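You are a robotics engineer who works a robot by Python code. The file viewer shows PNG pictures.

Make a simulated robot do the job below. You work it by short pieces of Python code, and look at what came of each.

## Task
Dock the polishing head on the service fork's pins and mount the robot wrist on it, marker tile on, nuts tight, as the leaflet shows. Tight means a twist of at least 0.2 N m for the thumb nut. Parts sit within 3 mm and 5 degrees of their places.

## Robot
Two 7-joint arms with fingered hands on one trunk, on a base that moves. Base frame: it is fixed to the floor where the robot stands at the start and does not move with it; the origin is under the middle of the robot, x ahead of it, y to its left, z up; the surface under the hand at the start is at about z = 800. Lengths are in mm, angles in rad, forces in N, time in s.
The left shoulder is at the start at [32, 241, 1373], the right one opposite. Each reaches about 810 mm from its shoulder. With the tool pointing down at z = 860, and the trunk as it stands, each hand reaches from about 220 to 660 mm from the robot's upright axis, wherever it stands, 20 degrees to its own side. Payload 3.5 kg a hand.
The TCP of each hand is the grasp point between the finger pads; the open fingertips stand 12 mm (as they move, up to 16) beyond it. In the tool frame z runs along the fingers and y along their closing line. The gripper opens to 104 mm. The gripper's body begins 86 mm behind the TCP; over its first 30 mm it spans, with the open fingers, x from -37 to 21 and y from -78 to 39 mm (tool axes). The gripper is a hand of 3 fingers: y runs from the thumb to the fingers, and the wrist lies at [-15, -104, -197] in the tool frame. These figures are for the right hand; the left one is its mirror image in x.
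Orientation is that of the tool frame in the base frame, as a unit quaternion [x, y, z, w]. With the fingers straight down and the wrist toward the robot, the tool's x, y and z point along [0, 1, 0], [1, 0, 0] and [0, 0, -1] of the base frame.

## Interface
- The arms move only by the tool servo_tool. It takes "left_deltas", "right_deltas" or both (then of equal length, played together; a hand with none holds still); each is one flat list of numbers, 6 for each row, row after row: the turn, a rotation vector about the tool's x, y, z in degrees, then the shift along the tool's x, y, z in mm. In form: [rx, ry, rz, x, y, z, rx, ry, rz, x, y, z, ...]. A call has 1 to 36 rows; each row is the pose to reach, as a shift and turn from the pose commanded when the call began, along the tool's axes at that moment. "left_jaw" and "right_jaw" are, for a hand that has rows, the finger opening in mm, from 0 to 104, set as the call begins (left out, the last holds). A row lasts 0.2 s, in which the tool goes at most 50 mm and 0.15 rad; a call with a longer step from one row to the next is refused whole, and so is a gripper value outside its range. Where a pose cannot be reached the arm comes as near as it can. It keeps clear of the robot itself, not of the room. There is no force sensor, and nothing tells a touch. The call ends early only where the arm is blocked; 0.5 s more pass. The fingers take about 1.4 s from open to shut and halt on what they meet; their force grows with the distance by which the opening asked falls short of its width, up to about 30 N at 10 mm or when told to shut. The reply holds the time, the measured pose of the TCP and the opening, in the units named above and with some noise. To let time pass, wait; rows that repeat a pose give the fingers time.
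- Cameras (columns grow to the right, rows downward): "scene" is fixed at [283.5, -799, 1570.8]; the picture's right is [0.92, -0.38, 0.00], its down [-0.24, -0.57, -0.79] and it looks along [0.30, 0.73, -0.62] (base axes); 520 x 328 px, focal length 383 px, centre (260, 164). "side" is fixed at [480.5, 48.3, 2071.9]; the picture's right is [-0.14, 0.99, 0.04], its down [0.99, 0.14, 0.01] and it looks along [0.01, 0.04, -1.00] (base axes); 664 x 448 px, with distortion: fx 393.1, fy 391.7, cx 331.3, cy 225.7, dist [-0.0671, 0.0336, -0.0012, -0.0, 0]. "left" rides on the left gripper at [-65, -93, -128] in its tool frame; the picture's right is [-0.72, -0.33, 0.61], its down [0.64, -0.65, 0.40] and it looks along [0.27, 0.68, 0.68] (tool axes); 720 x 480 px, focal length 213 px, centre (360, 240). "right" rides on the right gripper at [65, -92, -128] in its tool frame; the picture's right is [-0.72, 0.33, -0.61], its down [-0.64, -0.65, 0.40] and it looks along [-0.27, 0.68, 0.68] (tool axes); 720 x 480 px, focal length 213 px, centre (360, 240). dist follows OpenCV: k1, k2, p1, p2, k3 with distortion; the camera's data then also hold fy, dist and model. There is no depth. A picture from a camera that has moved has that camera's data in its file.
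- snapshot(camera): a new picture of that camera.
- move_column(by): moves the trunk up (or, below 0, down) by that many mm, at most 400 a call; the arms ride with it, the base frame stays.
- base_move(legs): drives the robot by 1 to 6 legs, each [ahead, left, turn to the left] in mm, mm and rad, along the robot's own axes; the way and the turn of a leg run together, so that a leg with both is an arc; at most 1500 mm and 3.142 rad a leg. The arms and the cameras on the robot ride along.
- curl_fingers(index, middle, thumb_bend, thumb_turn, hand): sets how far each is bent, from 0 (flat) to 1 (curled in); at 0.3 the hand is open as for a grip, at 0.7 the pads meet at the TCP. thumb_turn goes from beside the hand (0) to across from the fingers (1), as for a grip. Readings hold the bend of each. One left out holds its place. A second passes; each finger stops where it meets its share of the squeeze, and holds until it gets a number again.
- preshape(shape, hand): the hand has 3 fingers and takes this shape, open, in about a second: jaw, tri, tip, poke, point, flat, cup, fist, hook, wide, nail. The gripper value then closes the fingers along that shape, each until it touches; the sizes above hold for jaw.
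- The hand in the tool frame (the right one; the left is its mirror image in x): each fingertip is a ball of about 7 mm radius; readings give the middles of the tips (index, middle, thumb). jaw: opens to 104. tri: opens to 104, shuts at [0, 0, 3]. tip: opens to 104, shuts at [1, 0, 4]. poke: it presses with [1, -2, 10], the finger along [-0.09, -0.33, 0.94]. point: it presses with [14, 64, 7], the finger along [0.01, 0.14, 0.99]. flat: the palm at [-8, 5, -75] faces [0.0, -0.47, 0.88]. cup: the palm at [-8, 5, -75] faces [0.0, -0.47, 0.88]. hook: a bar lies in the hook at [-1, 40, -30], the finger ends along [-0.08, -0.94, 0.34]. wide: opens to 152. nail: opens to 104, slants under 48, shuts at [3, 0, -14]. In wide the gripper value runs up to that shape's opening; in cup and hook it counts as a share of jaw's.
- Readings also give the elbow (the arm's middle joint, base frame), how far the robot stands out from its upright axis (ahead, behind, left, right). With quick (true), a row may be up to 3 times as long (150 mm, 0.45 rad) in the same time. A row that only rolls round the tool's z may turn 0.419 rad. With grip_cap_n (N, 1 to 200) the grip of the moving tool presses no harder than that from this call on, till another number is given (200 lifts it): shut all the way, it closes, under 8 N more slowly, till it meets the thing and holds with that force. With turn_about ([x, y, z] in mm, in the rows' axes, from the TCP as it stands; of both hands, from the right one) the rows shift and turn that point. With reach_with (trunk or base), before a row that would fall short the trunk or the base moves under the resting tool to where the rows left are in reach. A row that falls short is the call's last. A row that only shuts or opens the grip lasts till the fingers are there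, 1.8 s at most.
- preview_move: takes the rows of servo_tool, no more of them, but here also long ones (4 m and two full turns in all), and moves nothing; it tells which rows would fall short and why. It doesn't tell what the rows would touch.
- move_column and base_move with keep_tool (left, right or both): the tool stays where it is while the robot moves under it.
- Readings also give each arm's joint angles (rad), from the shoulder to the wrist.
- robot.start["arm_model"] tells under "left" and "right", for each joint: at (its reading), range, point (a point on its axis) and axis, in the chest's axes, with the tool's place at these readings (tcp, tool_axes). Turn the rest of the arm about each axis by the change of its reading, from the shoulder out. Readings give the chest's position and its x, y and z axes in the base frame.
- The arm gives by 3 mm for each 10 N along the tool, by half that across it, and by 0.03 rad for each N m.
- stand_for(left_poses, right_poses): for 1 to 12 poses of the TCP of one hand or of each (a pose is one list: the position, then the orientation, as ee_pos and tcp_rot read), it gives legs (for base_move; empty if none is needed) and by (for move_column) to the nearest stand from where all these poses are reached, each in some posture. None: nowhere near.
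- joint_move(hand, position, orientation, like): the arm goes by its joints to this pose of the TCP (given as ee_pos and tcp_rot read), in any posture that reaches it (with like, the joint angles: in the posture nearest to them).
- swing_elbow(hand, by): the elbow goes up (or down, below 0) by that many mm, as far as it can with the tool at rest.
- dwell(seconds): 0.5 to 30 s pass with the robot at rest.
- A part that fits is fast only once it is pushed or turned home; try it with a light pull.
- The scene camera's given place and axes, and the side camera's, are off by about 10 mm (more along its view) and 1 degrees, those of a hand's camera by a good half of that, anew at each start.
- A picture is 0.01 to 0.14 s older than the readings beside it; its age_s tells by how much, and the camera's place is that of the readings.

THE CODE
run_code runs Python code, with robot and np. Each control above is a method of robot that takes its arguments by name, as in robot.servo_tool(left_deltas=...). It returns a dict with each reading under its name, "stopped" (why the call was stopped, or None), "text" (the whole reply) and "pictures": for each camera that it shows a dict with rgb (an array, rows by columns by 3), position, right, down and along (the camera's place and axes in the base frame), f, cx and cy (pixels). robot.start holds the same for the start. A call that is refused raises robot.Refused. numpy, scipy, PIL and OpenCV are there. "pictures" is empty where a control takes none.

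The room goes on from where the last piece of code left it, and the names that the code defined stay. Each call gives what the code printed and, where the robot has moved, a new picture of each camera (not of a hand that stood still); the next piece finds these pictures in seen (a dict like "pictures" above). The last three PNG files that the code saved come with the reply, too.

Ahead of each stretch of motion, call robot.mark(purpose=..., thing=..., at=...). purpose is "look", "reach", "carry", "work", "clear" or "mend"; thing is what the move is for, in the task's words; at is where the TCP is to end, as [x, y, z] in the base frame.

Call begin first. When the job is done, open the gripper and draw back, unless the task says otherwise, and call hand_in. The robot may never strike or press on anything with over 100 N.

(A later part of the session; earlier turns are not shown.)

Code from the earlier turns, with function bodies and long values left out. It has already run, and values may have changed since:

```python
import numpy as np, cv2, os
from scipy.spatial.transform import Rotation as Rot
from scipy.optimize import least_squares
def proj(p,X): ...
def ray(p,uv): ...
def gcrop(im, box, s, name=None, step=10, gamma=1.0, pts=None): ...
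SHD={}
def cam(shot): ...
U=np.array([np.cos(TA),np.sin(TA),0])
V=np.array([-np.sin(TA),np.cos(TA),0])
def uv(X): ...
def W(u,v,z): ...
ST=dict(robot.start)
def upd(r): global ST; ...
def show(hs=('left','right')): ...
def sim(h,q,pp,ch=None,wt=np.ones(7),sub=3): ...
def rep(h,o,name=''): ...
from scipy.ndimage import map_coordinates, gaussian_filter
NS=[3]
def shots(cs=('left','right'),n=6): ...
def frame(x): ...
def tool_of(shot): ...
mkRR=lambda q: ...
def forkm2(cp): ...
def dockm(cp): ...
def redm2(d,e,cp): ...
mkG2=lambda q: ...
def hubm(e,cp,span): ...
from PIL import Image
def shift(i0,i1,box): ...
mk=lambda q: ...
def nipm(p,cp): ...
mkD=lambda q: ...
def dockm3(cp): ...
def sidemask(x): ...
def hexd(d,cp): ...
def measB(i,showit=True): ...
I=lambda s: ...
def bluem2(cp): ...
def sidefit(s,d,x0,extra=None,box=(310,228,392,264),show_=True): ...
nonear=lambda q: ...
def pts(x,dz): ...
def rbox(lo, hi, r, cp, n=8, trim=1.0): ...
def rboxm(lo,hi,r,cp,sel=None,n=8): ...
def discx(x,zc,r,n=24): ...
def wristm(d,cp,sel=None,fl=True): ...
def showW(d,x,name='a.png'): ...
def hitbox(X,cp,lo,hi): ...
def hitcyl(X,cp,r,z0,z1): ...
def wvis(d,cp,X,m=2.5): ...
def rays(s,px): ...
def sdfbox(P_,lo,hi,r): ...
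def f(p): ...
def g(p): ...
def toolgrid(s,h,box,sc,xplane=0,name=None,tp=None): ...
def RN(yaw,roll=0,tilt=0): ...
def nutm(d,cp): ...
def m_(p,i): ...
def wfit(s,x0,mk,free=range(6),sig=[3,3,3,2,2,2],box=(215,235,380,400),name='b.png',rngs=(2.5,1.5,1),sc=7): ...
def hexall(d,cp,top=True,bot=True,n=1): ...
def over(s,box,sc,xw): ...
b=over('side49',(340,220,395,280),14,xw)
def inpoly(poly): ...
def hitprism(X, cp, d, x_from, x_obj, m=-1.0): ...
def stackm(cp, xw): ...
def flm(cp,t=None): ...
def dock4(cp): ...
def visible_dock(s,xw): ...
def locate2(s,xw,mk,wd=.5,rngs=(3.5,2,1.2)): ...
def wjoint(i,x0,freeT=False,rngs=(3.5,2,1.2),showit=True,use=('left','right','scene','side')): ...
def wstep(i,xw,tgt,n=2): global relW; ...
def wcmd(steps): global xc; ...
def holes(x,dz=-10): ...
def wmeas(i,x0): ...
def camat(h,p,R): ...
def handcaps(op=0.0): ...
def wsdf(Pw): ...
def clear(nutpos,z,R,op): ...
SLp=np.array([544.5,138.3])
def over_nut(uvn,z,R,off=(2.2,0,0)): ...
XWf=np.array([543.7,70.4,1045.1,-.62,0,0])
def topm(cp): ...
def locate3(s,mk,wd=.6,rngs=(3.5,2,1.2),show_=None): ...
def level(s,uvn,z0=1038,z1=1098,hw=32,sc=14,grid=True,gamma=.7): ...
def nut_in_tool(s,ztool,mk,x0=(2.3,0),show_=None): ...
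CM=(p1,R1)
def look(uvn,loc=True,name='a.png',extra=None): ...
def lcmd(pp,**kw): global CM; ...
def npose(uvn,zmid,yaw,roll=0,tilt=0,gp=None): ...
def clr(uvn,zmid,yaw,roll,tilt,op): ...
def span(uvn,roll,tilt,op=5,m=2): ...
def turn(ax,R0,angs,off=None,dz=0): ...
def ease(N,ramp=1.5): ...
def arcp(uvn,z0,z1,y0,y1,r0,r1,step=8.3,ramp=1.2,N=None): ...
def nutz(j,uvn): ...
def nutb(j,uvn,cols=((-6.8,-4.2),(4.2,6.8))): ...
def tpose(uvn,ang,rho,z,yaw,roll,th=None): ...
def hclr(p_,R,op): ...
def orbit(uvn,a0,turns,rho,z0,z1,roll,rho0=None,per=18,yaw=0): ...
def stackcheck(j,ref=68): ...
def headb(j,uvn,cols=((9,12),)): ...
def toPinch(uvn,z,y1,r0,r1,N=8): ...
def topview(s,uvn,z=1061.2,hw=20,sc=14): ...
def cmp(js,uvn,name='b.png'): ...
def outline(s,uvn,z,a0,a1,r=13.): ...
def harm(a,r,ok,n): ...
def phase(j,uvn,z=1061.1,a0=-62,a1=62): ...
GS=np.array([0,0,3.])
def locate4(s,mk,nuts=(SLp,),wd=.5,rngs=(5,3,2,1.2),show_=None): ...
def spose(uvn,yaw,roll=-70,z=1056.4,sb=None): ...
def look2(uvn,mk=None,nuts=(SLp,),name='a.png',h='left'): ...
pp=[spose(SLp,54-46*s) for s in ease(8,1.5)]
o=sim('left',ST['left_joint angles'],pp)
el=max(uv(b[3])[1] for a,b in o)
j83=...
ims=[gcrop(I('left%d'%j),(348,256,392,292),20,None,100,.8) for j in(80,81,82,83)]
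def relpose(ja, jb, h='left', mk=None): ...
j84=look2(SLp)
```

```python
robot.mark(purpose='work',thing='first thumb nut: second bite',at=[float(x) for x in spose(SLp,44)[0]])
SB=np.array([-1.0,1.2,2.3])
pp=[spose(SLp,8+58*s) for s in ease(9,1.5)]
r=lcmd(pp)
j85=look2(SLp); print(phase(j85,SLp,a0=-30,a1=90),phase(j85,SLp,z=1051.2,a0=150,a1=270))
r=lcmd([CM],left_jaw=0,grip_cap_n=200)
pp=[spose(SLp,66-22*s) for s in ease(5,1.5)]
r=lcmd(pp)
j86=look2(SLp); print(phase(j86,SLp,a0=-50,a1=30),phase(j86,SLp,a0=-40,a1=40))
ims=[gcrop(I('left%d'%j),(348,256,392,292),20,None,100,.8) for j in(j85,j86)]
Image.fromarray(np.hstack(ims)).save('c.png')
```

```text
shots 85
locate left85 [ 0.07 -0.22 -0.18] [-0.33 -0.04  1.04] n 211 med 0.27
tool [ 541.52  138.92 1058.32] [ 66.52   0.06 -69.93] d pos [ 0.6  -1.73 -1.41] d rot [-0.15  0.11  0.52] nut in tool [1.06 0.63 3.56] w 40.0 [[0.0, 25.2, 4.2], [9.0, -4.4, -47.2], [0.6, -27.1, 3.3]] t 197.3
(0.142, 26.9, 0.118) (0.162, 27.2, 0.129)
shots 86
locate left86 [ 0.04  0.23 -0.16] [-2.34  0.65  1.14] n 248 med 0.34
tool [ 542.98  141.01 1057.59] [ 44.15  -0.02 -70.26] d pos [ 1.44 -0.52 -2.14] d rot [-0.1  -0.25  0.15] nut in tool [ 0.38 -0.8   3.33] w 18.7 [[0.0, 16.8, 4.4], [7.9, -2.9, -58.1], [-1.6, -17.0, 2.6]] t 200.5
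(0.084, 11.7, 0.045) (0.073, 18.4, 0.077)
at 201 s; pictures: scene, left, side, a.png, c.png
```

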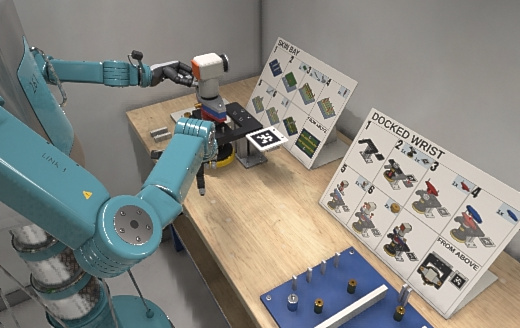

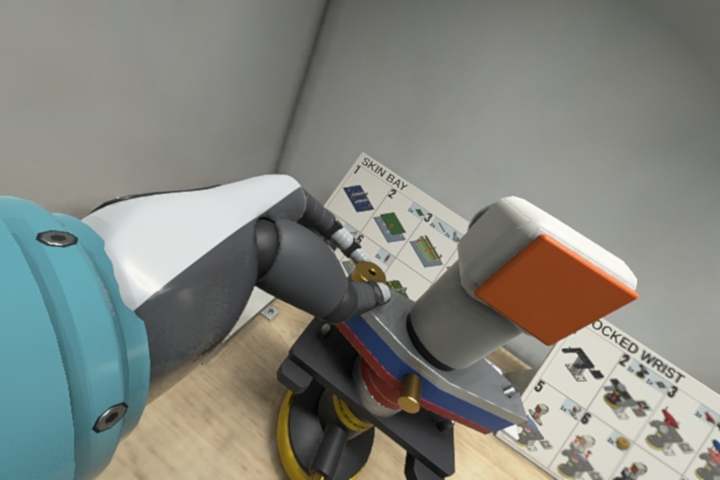

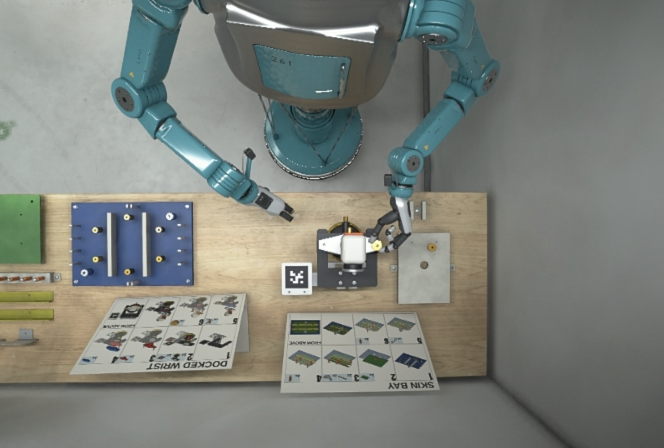

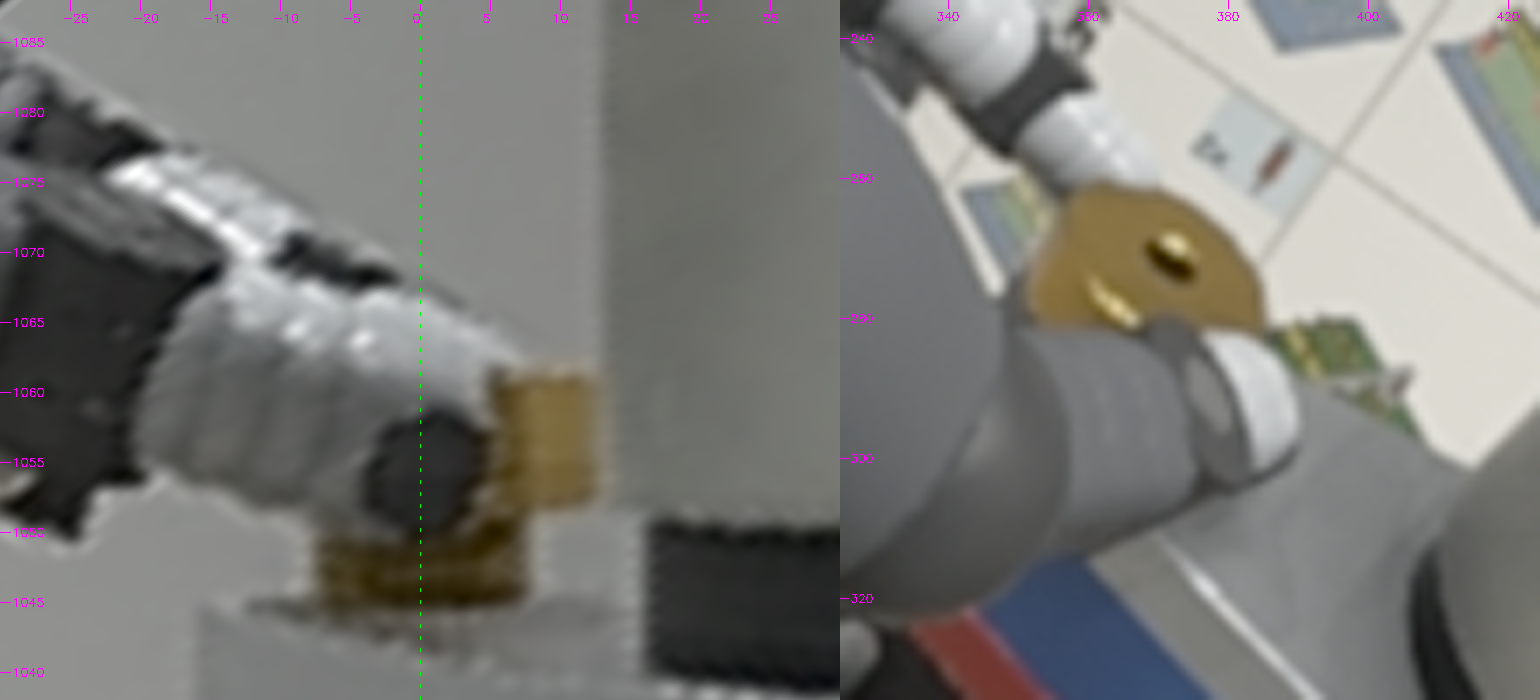

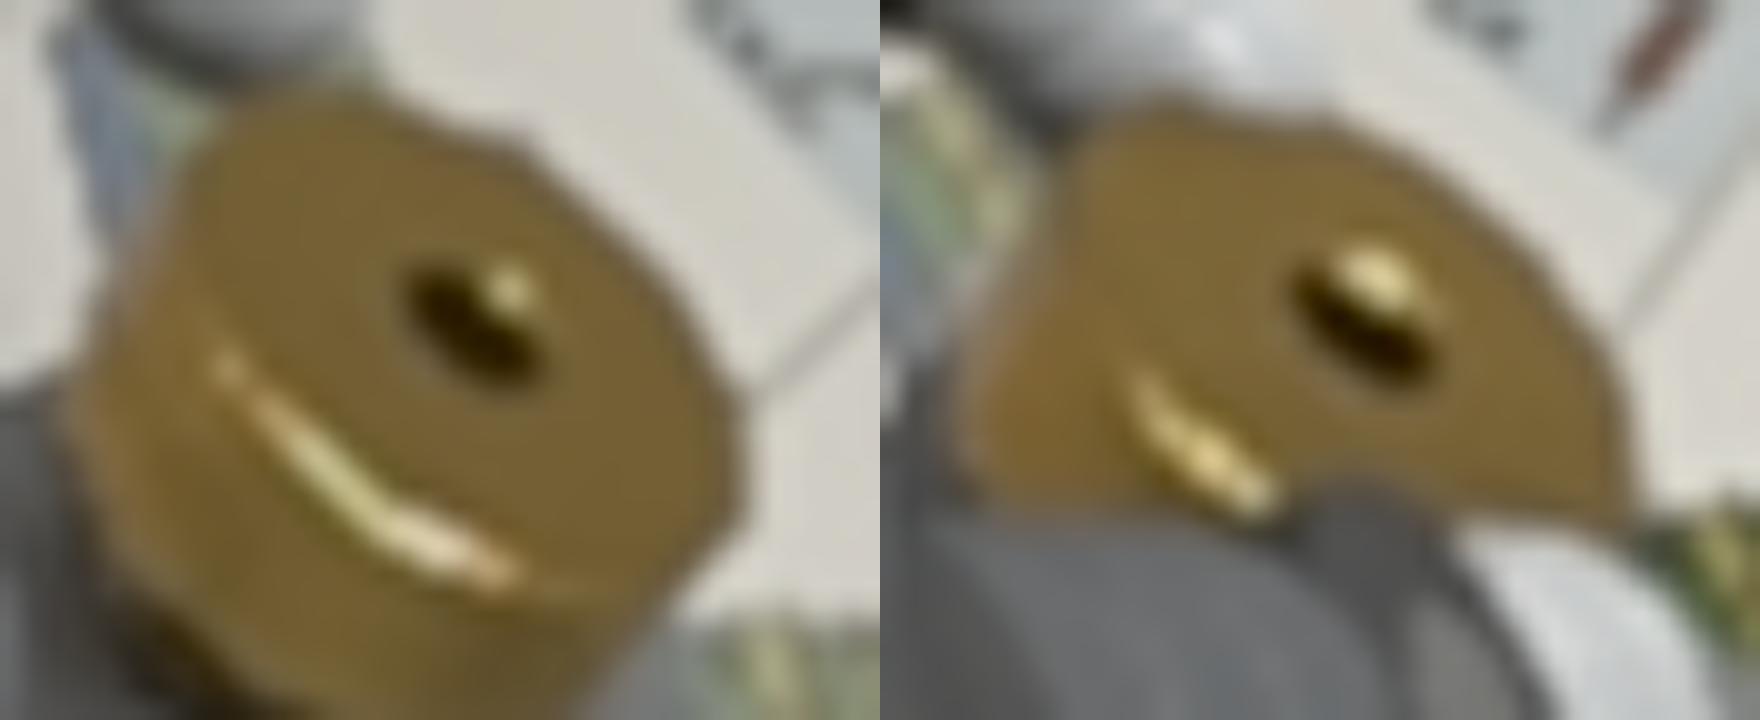

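```python
j=NS[0]; shots(('left',),6); SHD['left%d'%j]=SHD['left%d'%j86].copy(); relpose(j86,j)
pp=[spose(SLp,44-24*s) for s in ease(5,1.5)]
r=lcmd(pp)
j88=look2(SLp); print(phase(j88,SLp,a0=-75,a1=10),phase(j88,SLp,a0=-60,a1=20))
j=NS[0]; shots(('left',),6); SHD['left%d'%j]=SHD['left%d'%j88].copy(); relpose(j88,j)
ims=[gcrop(I('left%d'%k),(348,256,392,292),20,None,100,.8) for k in(j86,j88)]
Image.fromarray(np.hstack(ims)).save('c.png')
```

```text
shots 87
rel 86 -> 87 rot deg [-0.    0.01  0.01] shift uvz [-0.04 -0.02  0.04] n 354 med 0.14
shots 88
locate left88 [ 0.14  0.31 -0.22] [-1.79  1.51  1.83] n 242 med 0.3
tool [ 545.19  137.85 1057.17] [ 20.12   0.01 -70.72] d pos [ 2.66 -4.3  -2.55] d rot [-0.65 -0.3   0.12] nut in tool [ 1.23 -0.5  -0.27] w 18.6 [[0.0, 16.8, 4.4], [7.9, -2.9, -58.1], [-2.1, -17.0, 2.9]] t 202.0
(0.373, 26.8, 0.259) (0.162, 28.2, 0.154)
shots 89
rel 88 -> 89 rot deg [0. 0. 0.] shift uvz [-0.03  0.01  0.03] n 397 med 0.035
at 202 s; pictures: scene, left, side, a.png, c.png
```

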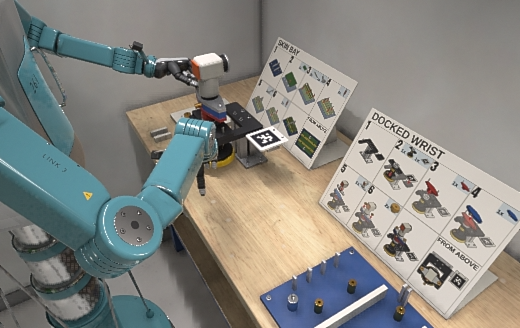

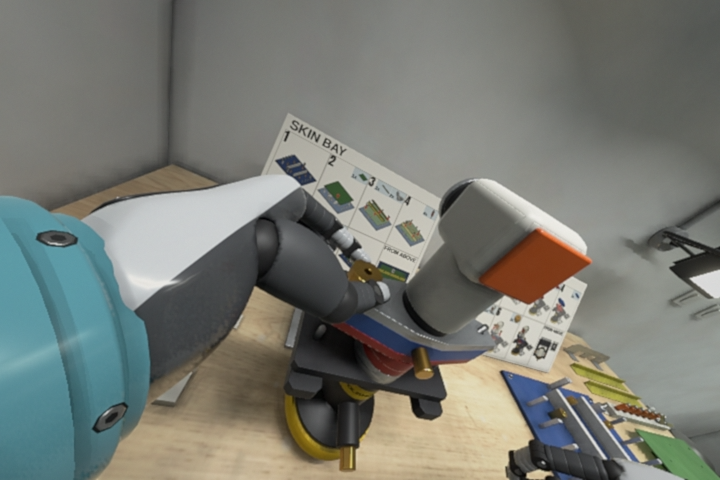

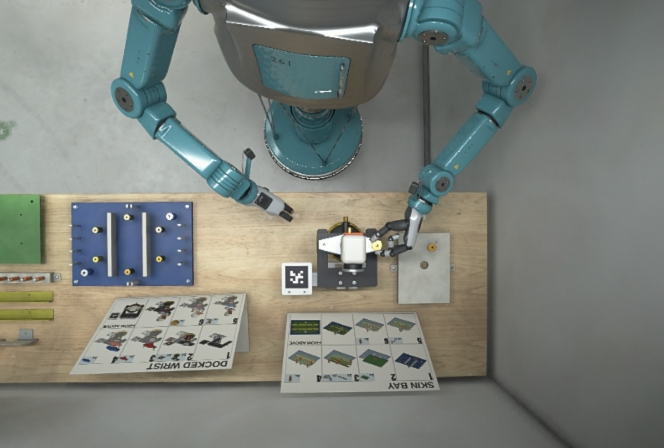

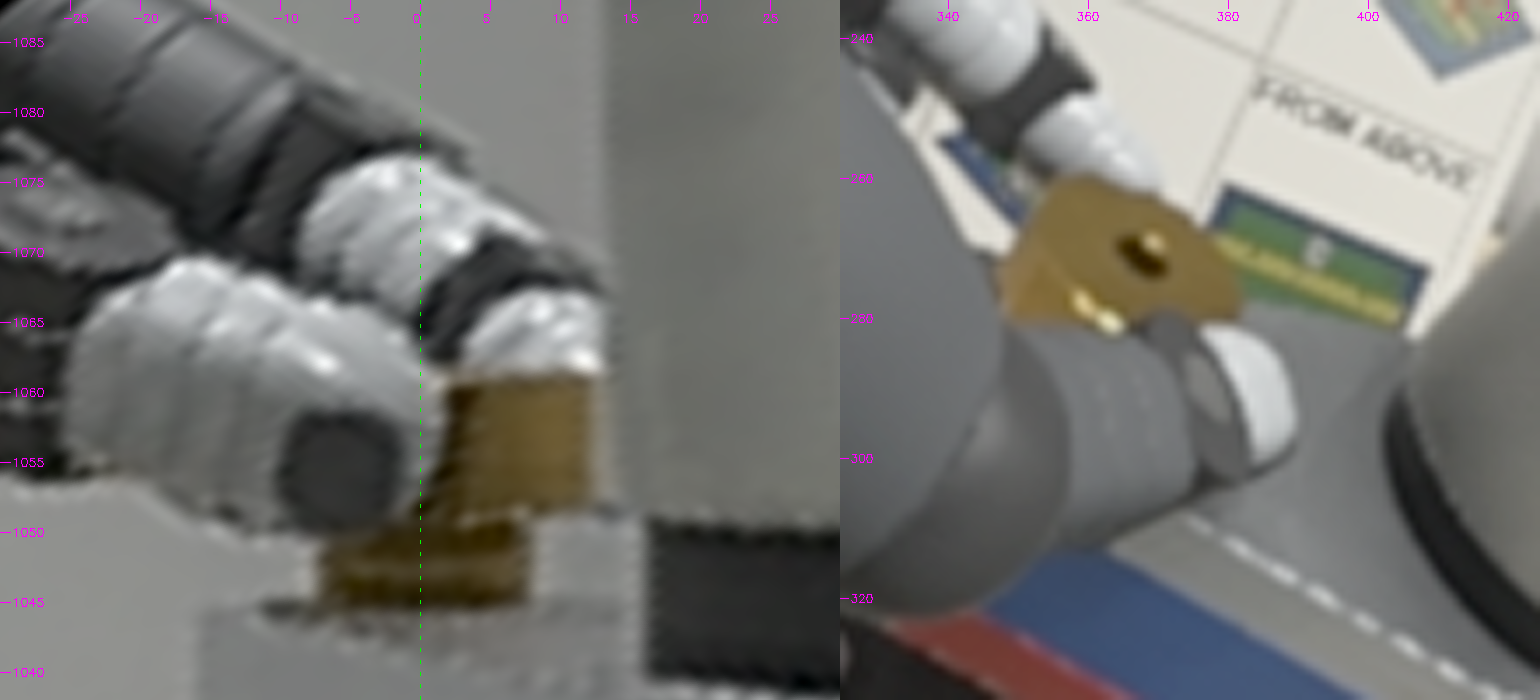

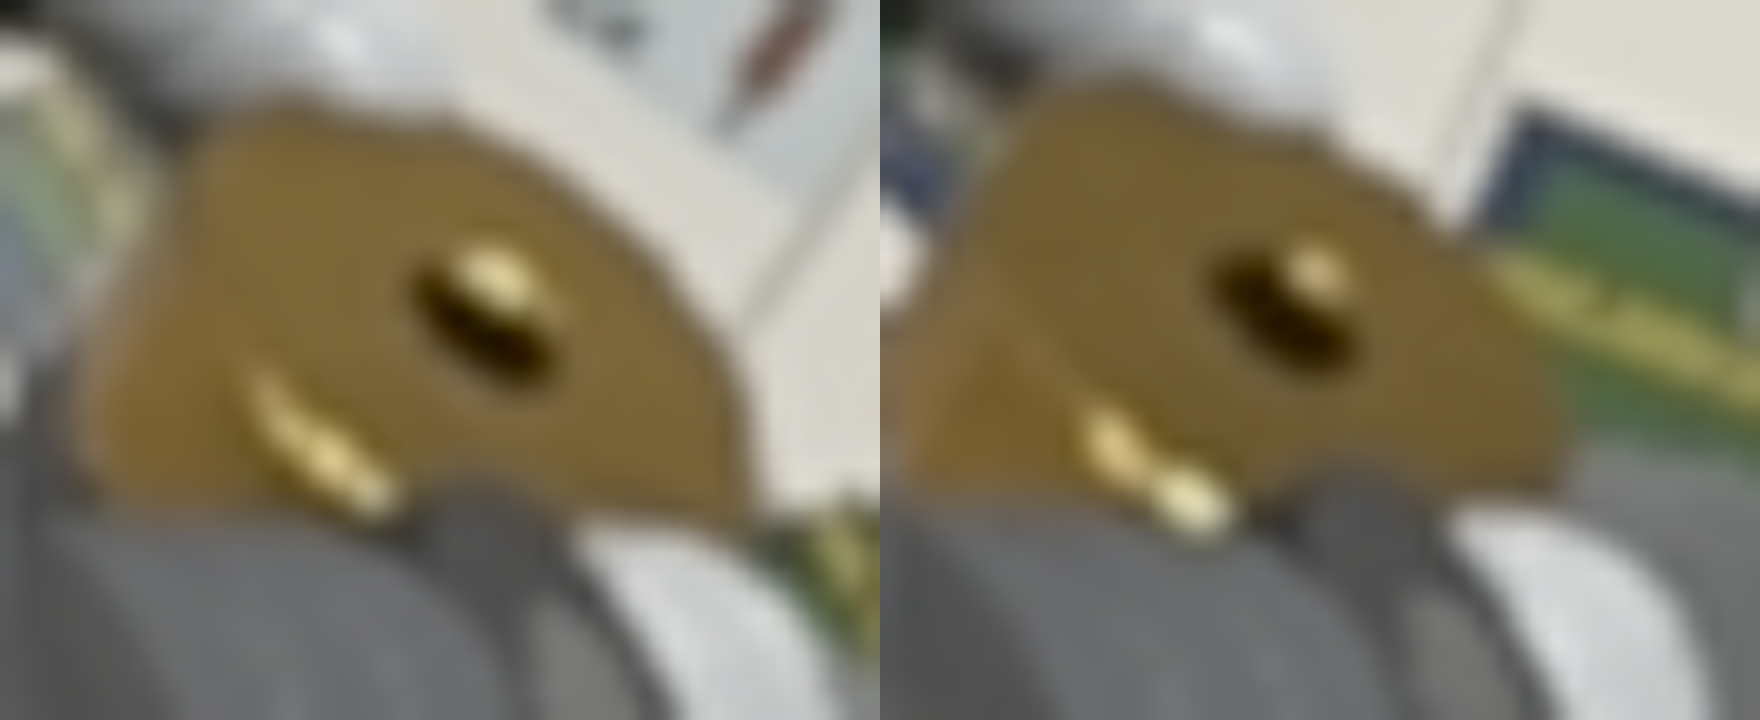

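```python
r=lcmd([CM],left_jaw=38)
j90=look2(SLp); x=relpose(j88,j90)
def twist(ja,x,uvn,h='left'):
    pt,Rt=tool_of(h+'%d'%ja); d=Rt.T@(-x[3:]); F=Rt@(d*np.array([1/.15,1/.15,1/.3])); M=-x[2]/.03
    r_=(W(*uvn,1056.1)-pt)/1000; tq=M-np.cross(r_,F)[2]; print('force on hand',np.round([F@U,F@V,F[2]],1),'M tcp %.3f'%M,'twist about nut %.3f'%tq)
twist(j88,x,SLp); twist(j83,relpose(j83,j84),SLp)
print(phase(j90,SLp,z=1051.2,a0=110,a1=230),phase(j90,SLp,a0=-30,a1=70))
ims=[gcrop(I('left%d'%k),(346,256,390,298),20,None,100,.8) for k in(j84,j90)]
Image.fromarray(np.hstack(ims)).save('c.png')
```

```text
shots 90
locate left90 [-0.06  0.65 -0.14] [-2.48  2.19  1.48] n 247 med 0.27
tool [ 544.24  141.07 1057.08] [ 19.66   0.02 -70.58] d pos [ 1.7  -1.08 -2.65] d rot [-0.54 -0.23 -0.34] nut in tool [ 0.03 -0.68  2.87] w 39.9 [[-0.2, 25.2, 3.7], [8.3, -4.2, -47.5], [0.0, -26.5, 2.8]] t 203.5
rel 88 -> 90 rot deg [ 0.06  0.07 -0.41] shift uvz [-0.85  2.49 -0.33] n 397 med 0.147
force on hand [ 3.1 -9.6  4.8] M tcp 0.239 twist about nut 0.234
rel 83 -> 84 rot deg [ 0.02  0.06 -0.42] shift uvz [-1.33 -1.26  0.22] n 466 med 0.105
force on hand [ 9.3  5.6 -2.5] M tcp 0.247 twist about nut 0.220
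(0.118, 28.0, 0.06) (0.238, 25.3, 0.115)
at 204 s; pictures: scene, left, side, a.png, c.png
```

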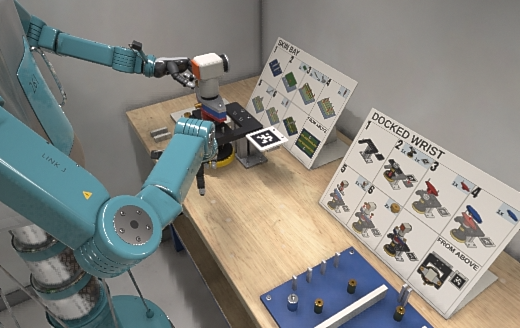

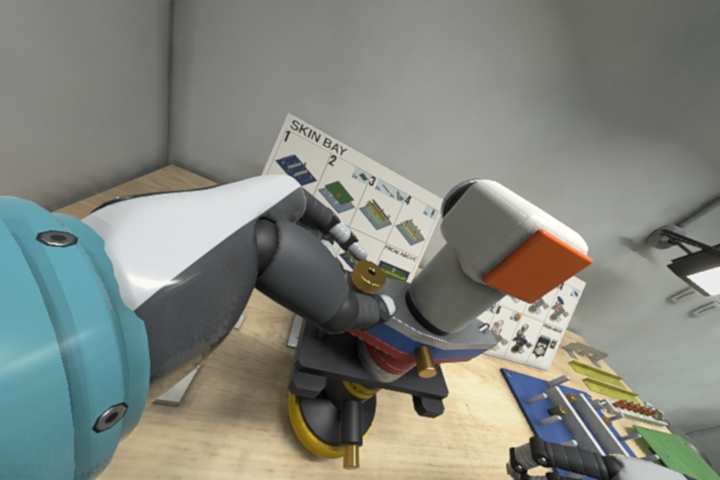

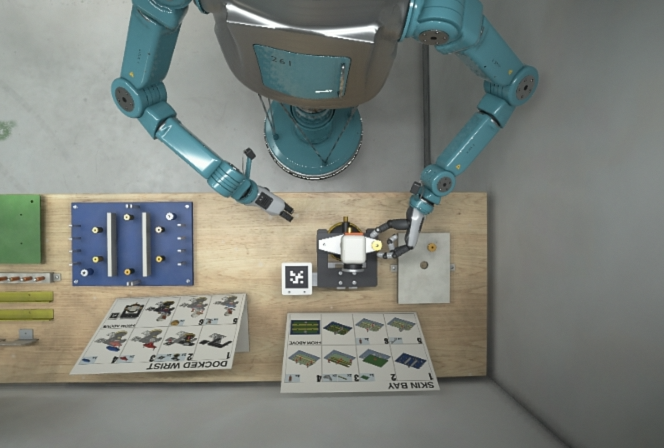

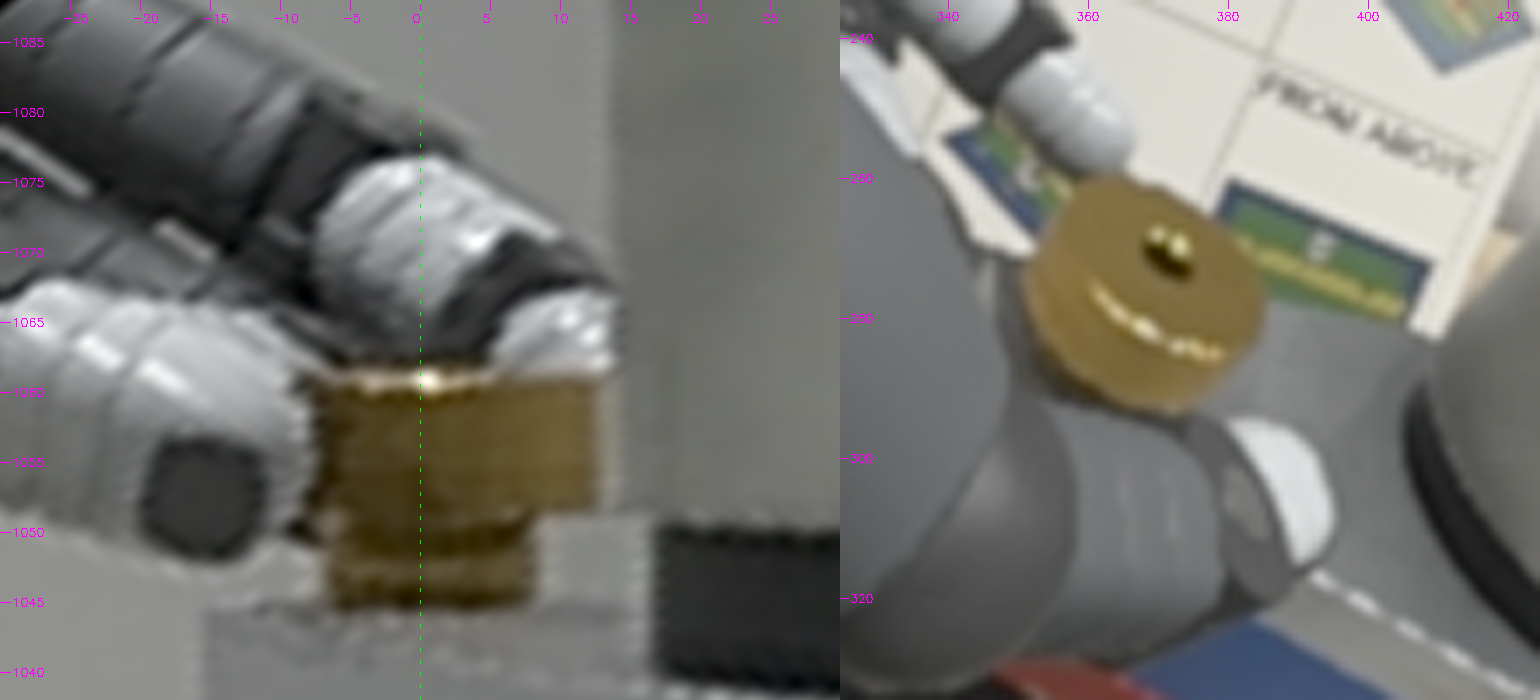

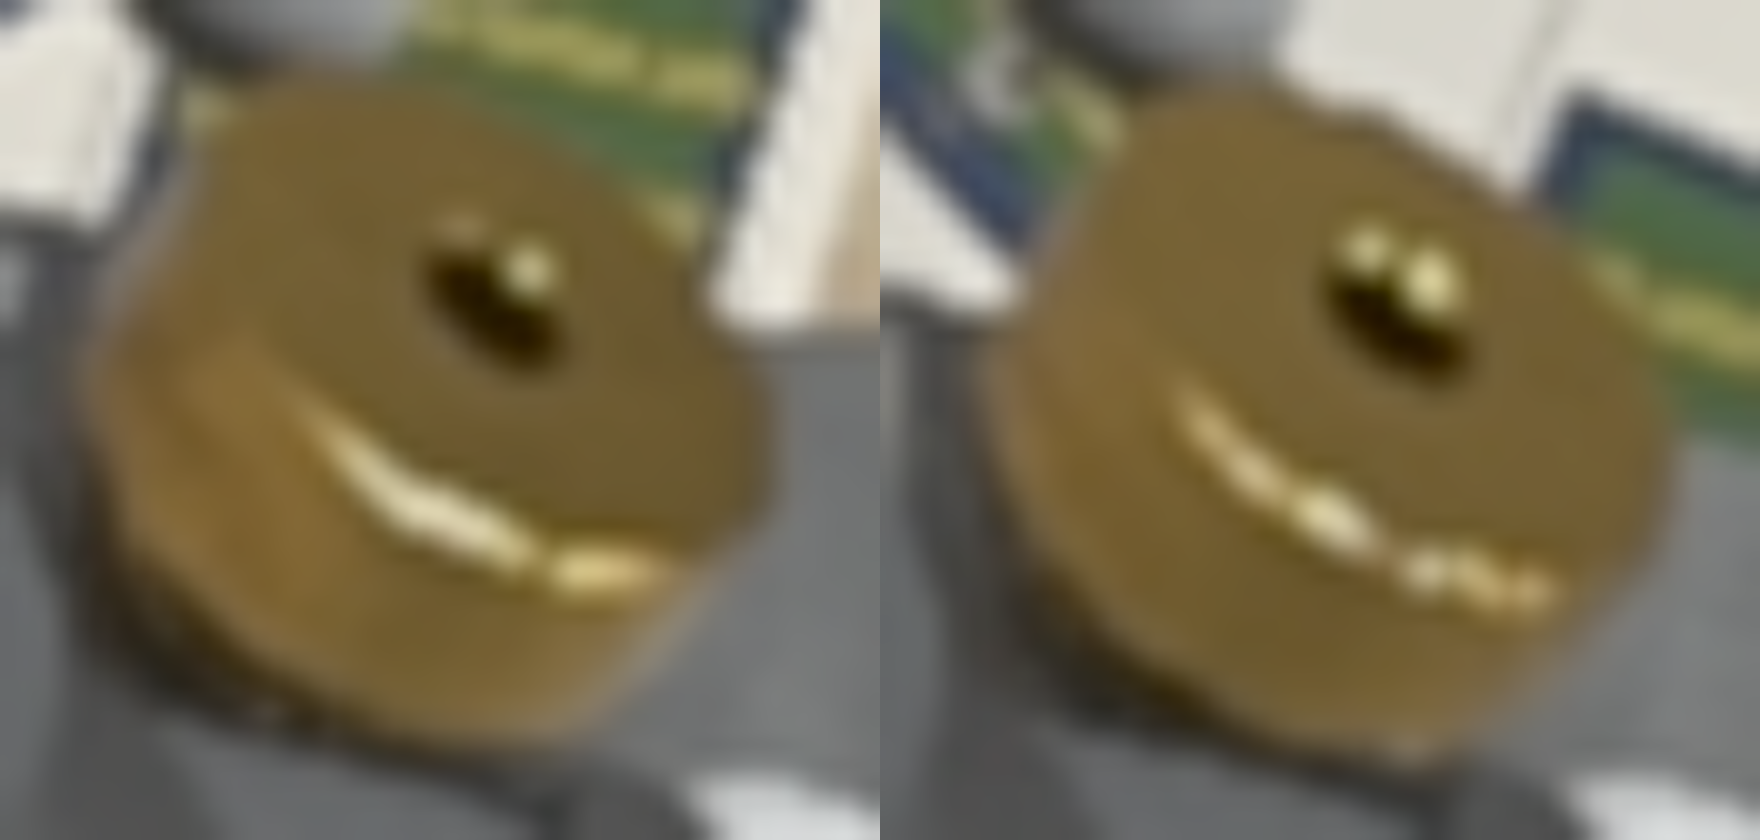

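```python
def rim(j,uvn,z,a0,a1,h='left'):
    s=h+'%d'%j; c=cam(s); ang=np.arange(a0,a1,1.5); t=np.radians(ang); rr=np.arange(9,17.01,.1)
    X=W(uvn[0],uvn[1],z)+rr[None,:,None]*(np.cos(t)[:,None,None]*U+np.sin(t)[:,None,None]*V)
    q=proj(c,X.reshape(-1,3)).reshape(len(t),len(rr),2)
    im=np.stack([map_coordinates(c['rgb'][...,k].astype(float),[q[...,1],q[...,0]],order=3) for k in range(3)],-1)
    return ang,rr,im
L_=[]
for j,yw in((80,68),(81,68),(82,54),(83,8),(84,8),(85,66),(86,44),(88,20),(90,20)):
    ang,rr,im=rim(j,SLp,1061.1,-100,100)
    im=cv2.resize(np.clip(im.transpose(1,0,2)[::-1],0,255).astype(np.uint8)[15:65],(1600,150),interpolation=cv2.INTER_CUBIC)
    for a in range(-90,100,30): X_=int((a+100)/200*1600); cv2.line(im,(X_,135),(X_,150),(255,0,255),1); cv2.putText(im,str(a),(X_+3,147),0,.45,(255,0,255),1)
    cv2.putText(im,'%d yaw %d'%(j,yw),(5,130),0,.7,(0,255,255),2); L_.append(im)
Image.fromarray(np.vstack(L_)).save('a.png')
```

```text
at 204 s; pictures: a.png
```

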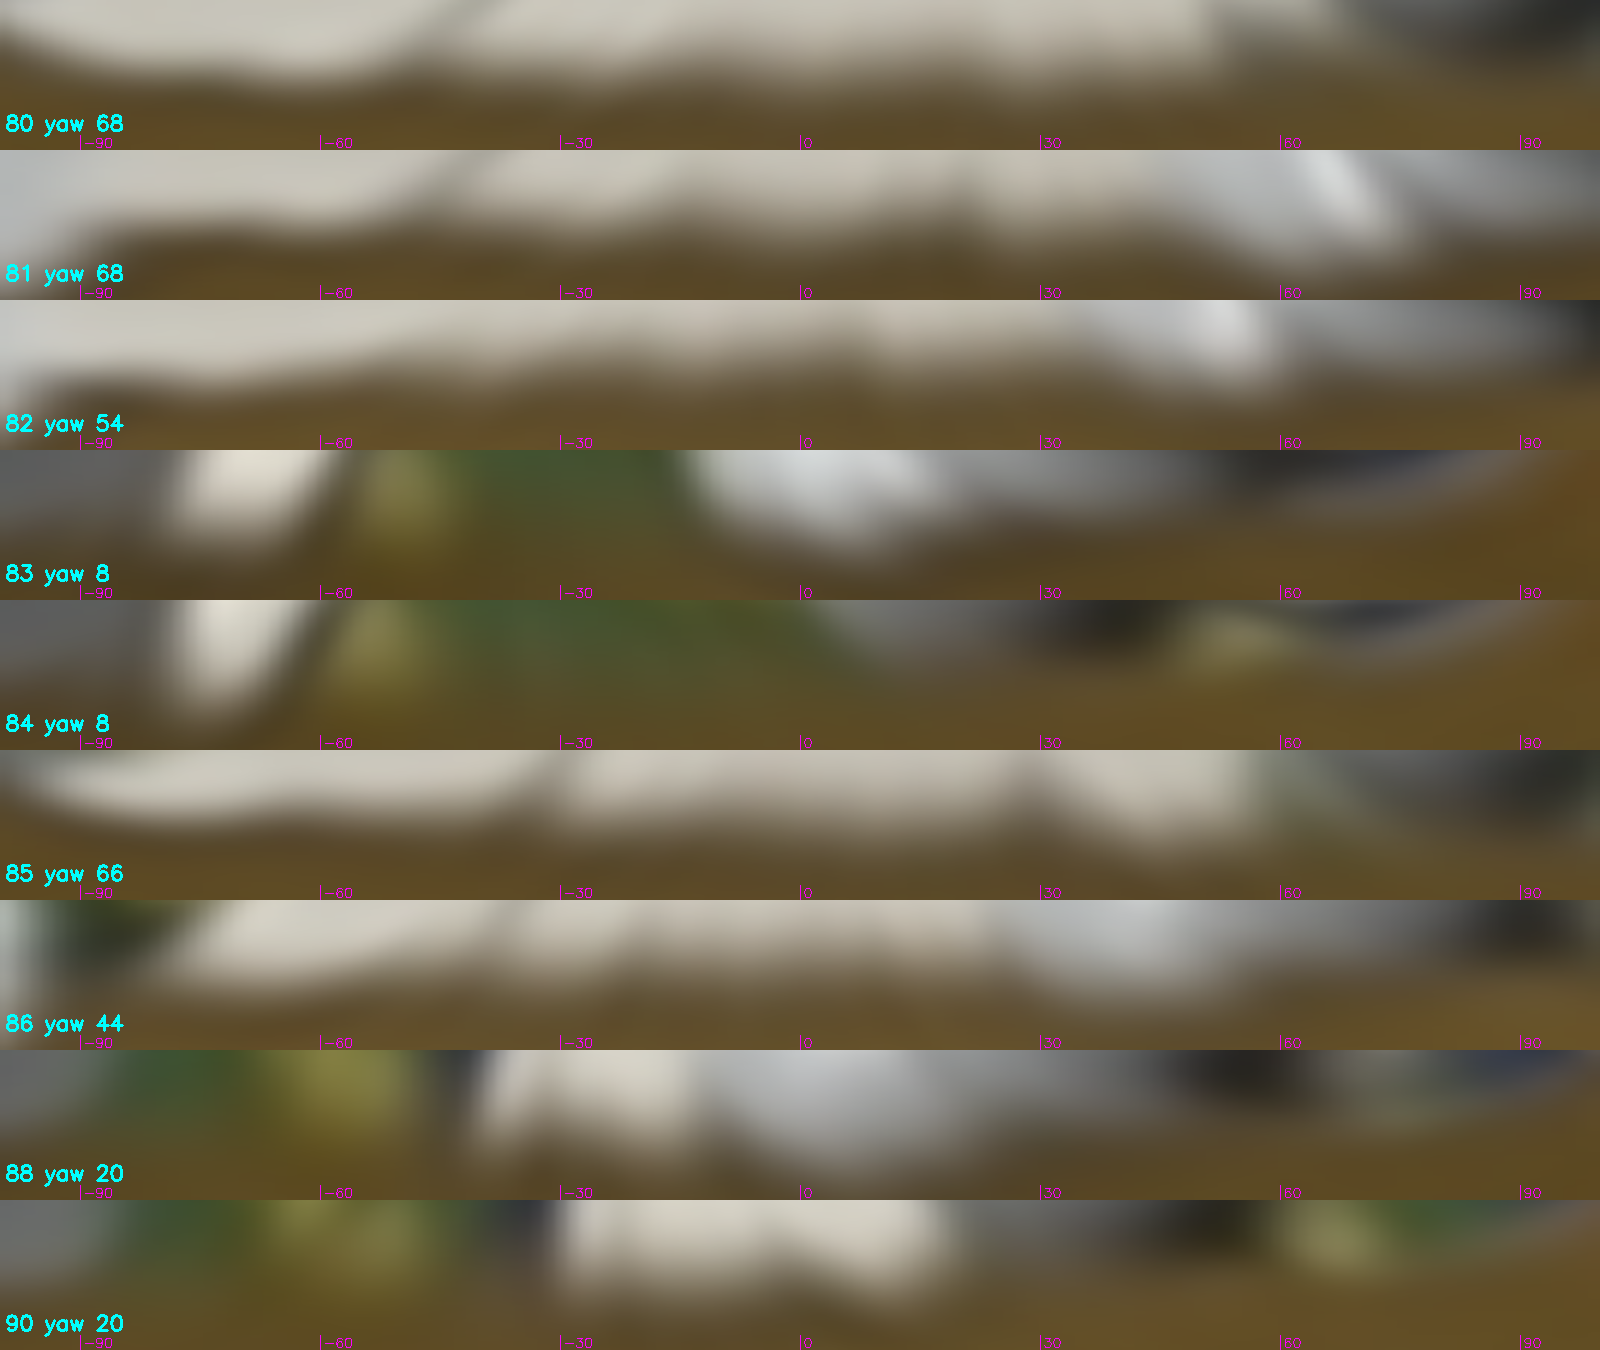

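```python
def spose2(uvn,yaw,dy=0,dz=0,roll=-70,z=1056.0):
    return npose(uvn+SB[:2],z+SB[2],yaw,roll,gp=GS+np.array([0,-dy,dz]))
robot.mark(purpose='work',thing='first thumb nut: last bite',at=[float(x) for x in spose2(SLp,40,7,1.5)[0]])
r=lcmd([spose2(SLp,20+46*s,0,1.2*s) for s in ease(8,1.5)])
j91=look2(SLp,name='b.png'); print(phase(j91,SLp,a0=-30,a1=90),phase(j91,SLp,z=1051.2,a0=150,a1=270))
r=lcmd([CM],left_jaw=0,grip_cap_n=200)
pp=[spose2(SLp,66,3,1.2),spose2(SLp,64,7,1.4)]+[spose2(SLp,64-24*s,7,1.6) for s in(.2,.48,.76,.95,1)]
r=lcmd(pp)
j92=look2(SLp)
ims=[gcrop(I('left%d'%k),(346,256,390,298),14,None,100,.8) for k in(j85,j91,j92)]
Image.fromarray(np.hstack(ims)).save('c.png')
```

```text
shots 91
locate left91 [-0.25 -0.02 -0.15] [ 0.07 -0.25  1.01] n 217 med 0.25
tool [ 540.1   139.4  1057.38] [ 65.99   0.21 -69.87] d pos [ 0.21 -1.71 -2.36] d rot [-0.54  0.29 -0.02] nut in tool [-0.35  0.8   4.63] w 39.9 [[-0.1, 24.7, 3.8], [8.1, -3.7, -47.6], [0.0, -26.5, 2.8]] t 205.6
(0.131, 25.7, 0.074) (0.132, 29.7, 0.042)
shots 92
locate left92 [-0.3  -0.13 -0.57] [-1.67  1.99  4.15] n 142 med 0.47
tool [ 543.7   151.79 1055.27] [ 40.62   0.22 -70.08] d pos [-2.39  4.48 -4.6 ] d rot [-0.54  0.37  0.62] nut in tool [-4.35 -8.18  9.87] w 19.1 [[-1.2, 13.9, 1.9], [8.1, -1.9, -58.8], [-0.6, -18.2, 3.3]] t 209.5
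at 210 s; pictures: scene, left, side, b.png, a.png, c.png
```

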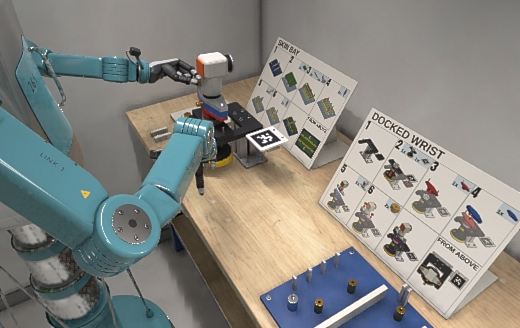

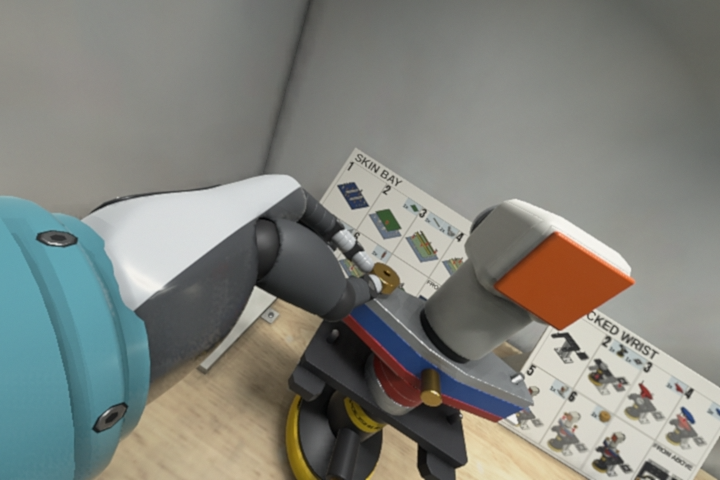

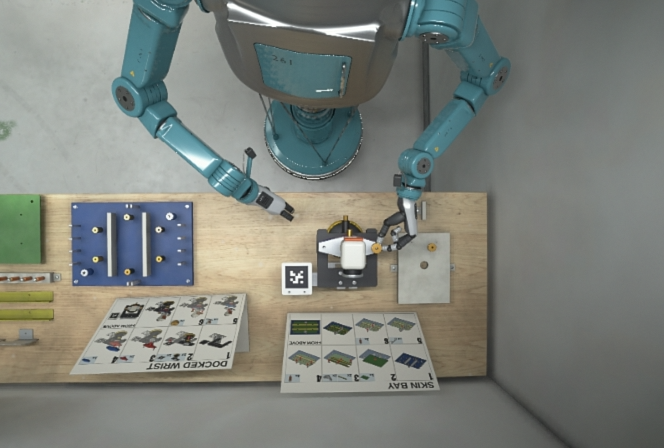

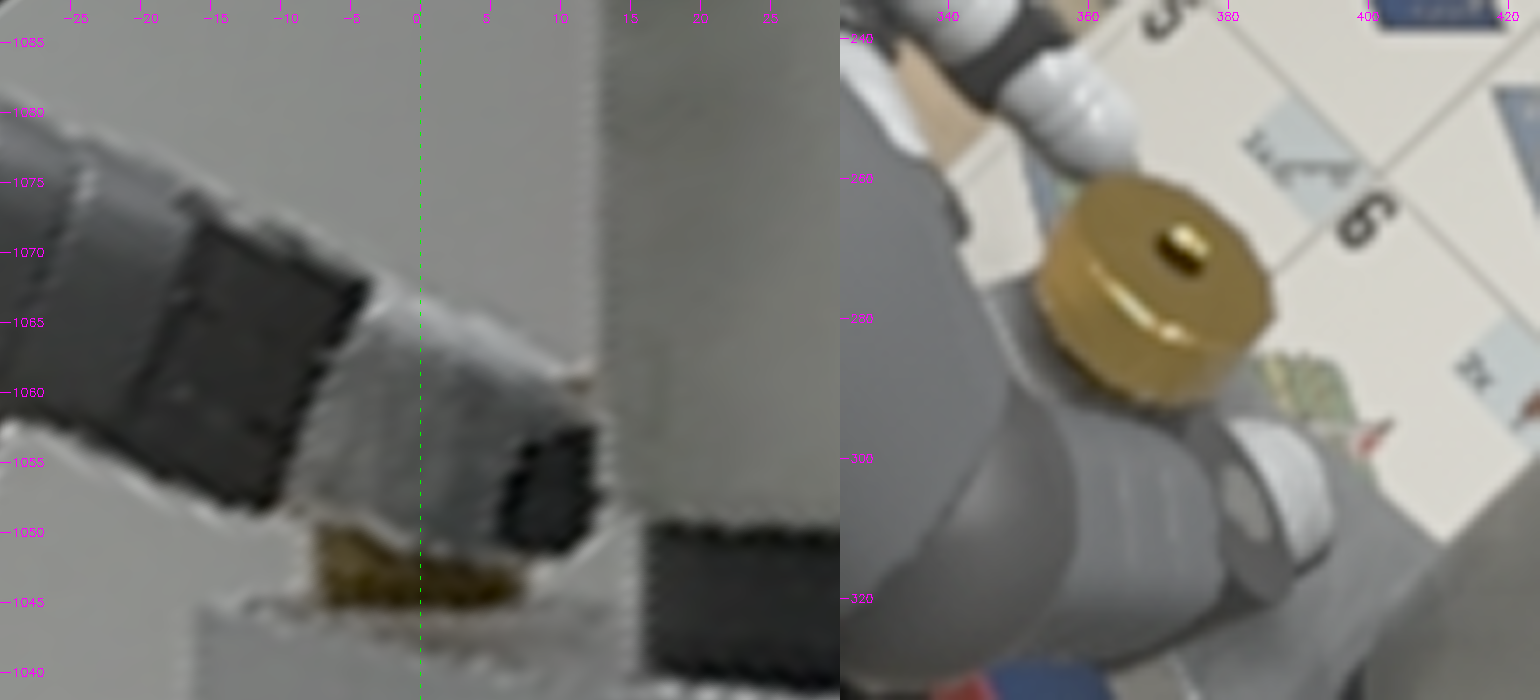

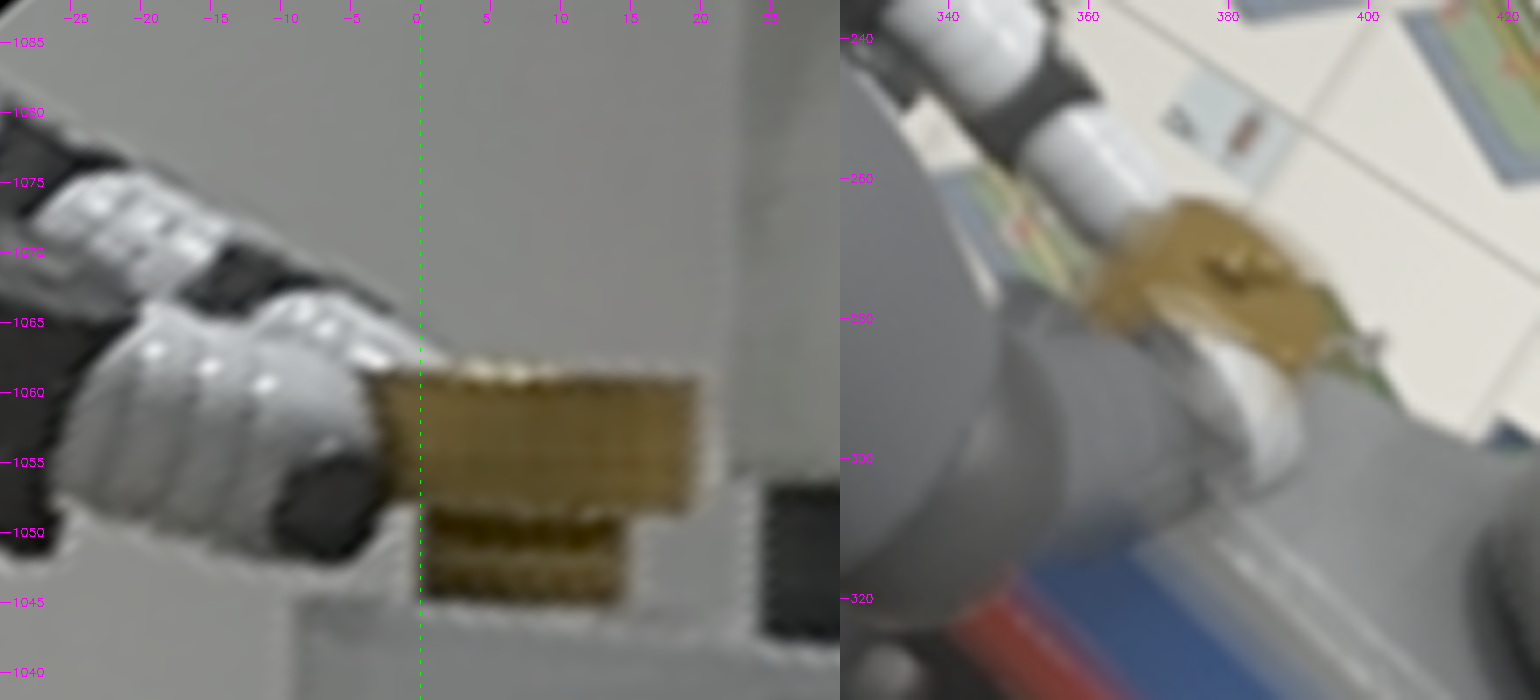

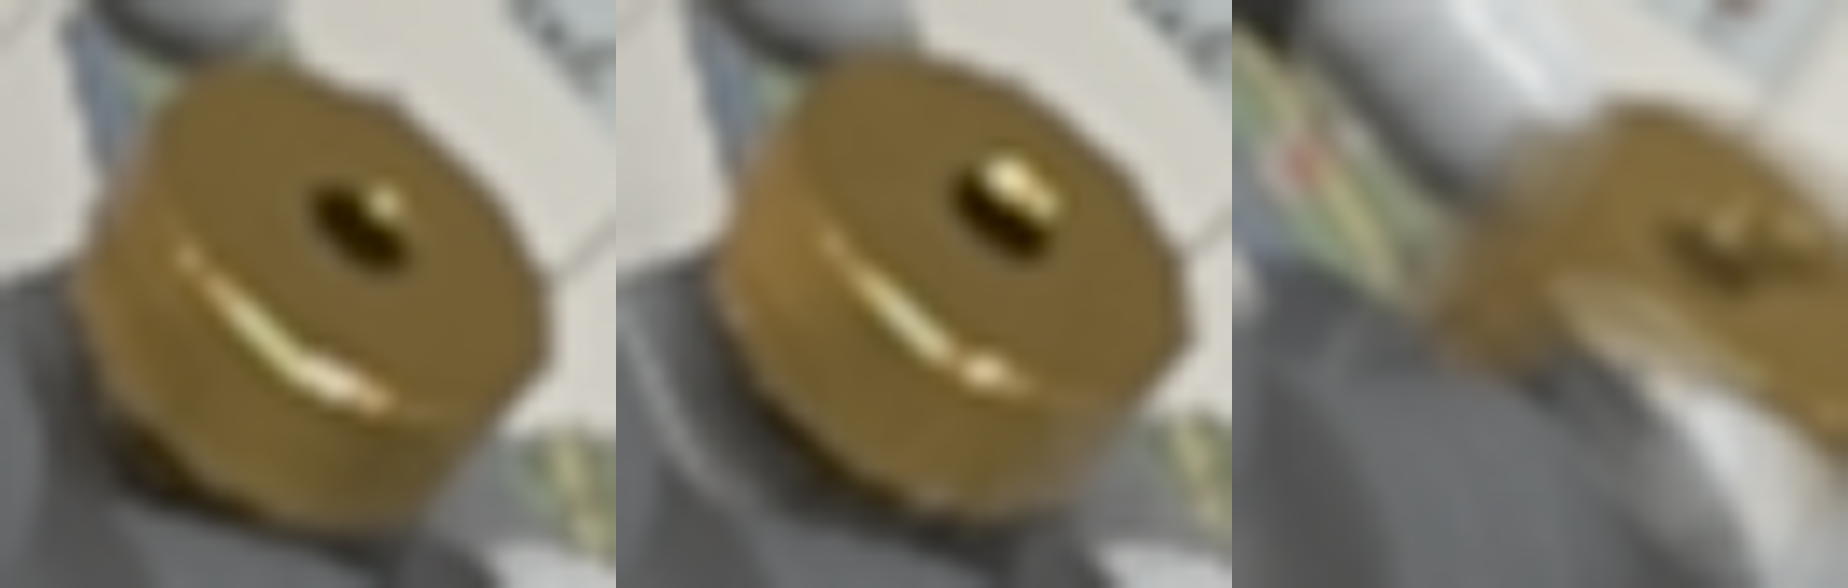

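```python
j=NS[0]; shots(('left','right'),3); r=upd(robot.snapshot(camera='left')); print(ST['time_s'],ST['left_gripper_width'],ST['left_fingertips']); show(['left']); print('cmd',uv(CM[0]))
print(stackcheck(j,ref=91))
a=gcrop(I('right91'),(280,0,620,260),3,None,20,.7); b=gcrop(I('right%d'%j),(280,0,620,260),3,None,20,.7)
Image.fromarray(np.hstack([a,b])).save('a.png')
Image.fromarray(gcrop(I('left%d'%j),(280,200,640,480),4,None,20,.7)).save('b.png')
```

```text
shots 93
209.5 19.1 [[-1.2, 13.9, 1.9], [8.1, -1.9, -58.8], [-0.6, -18.2, 3.3]]
left uvz [ 543.32  145.4  1058.3 ] yaw,tilt,roll [ 40.35   0.02 -69.89] w 19.1 elbow [ 119.21  390.51 1139.9 ] q [-0.11, 0.714, -0.384, 2.019, -0.482, -0.576, 2.494]
t 209.5 base [45.5, -23.5, -0.001] chest [49.8, -26.0, 1375.5] [0.9995, 0.0015, -0.0307]
cmd [ 546.08  147.31 1059.87]
Traceback (most recent call last):
  File "code170", line 2, in <module>
    print(stackcheck(j,ref=91))
          ~~~~~~~~~~^^^^^^^^^^
  File "code139", line 5, in stackcheck
    return {nm:shift(R_(ref),R_(j),bx)[0].tolist() for nm,bx in dict(wrist=(530,20,600,80),blue=(410,70,440,100),head=(326,145,365,180),fork=(360,92,385,120),leaflet=(490,112,520,160)).items()}
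               ~~~~~^^^^^^^^^^^^^^^^^^
  File "code71", line 11, in shift
    cc,M=cv2.findTransformECC(A[y0:y1,x0:x1],B,M,cv2.MOTION_TRANSLATION,(3,100,1e-5),None,3); return (M[:,2]-[x0,y0]).round(2),round(cc,3)
         ~~~~~~~~~~~~~~~~~~~~^^^^^^^^^^^^^^^^^^^^^^^^^^^^^^^^^^^^^^^^^^^^^^^^^^^^^^^^^^^^^^^
cv2.error: OpenCV(4.12.0) /io/opencv/modules/video/src/ecc.cpp:589: error: (-7:Iterations do not converge) The algorithm stopped before its convergence. The correlation is going to be minimized. Images may be uncorrelated or non-overlapped in function 'findTransformECC'
at 210 s; pictures: none, as the robot has not moved
```

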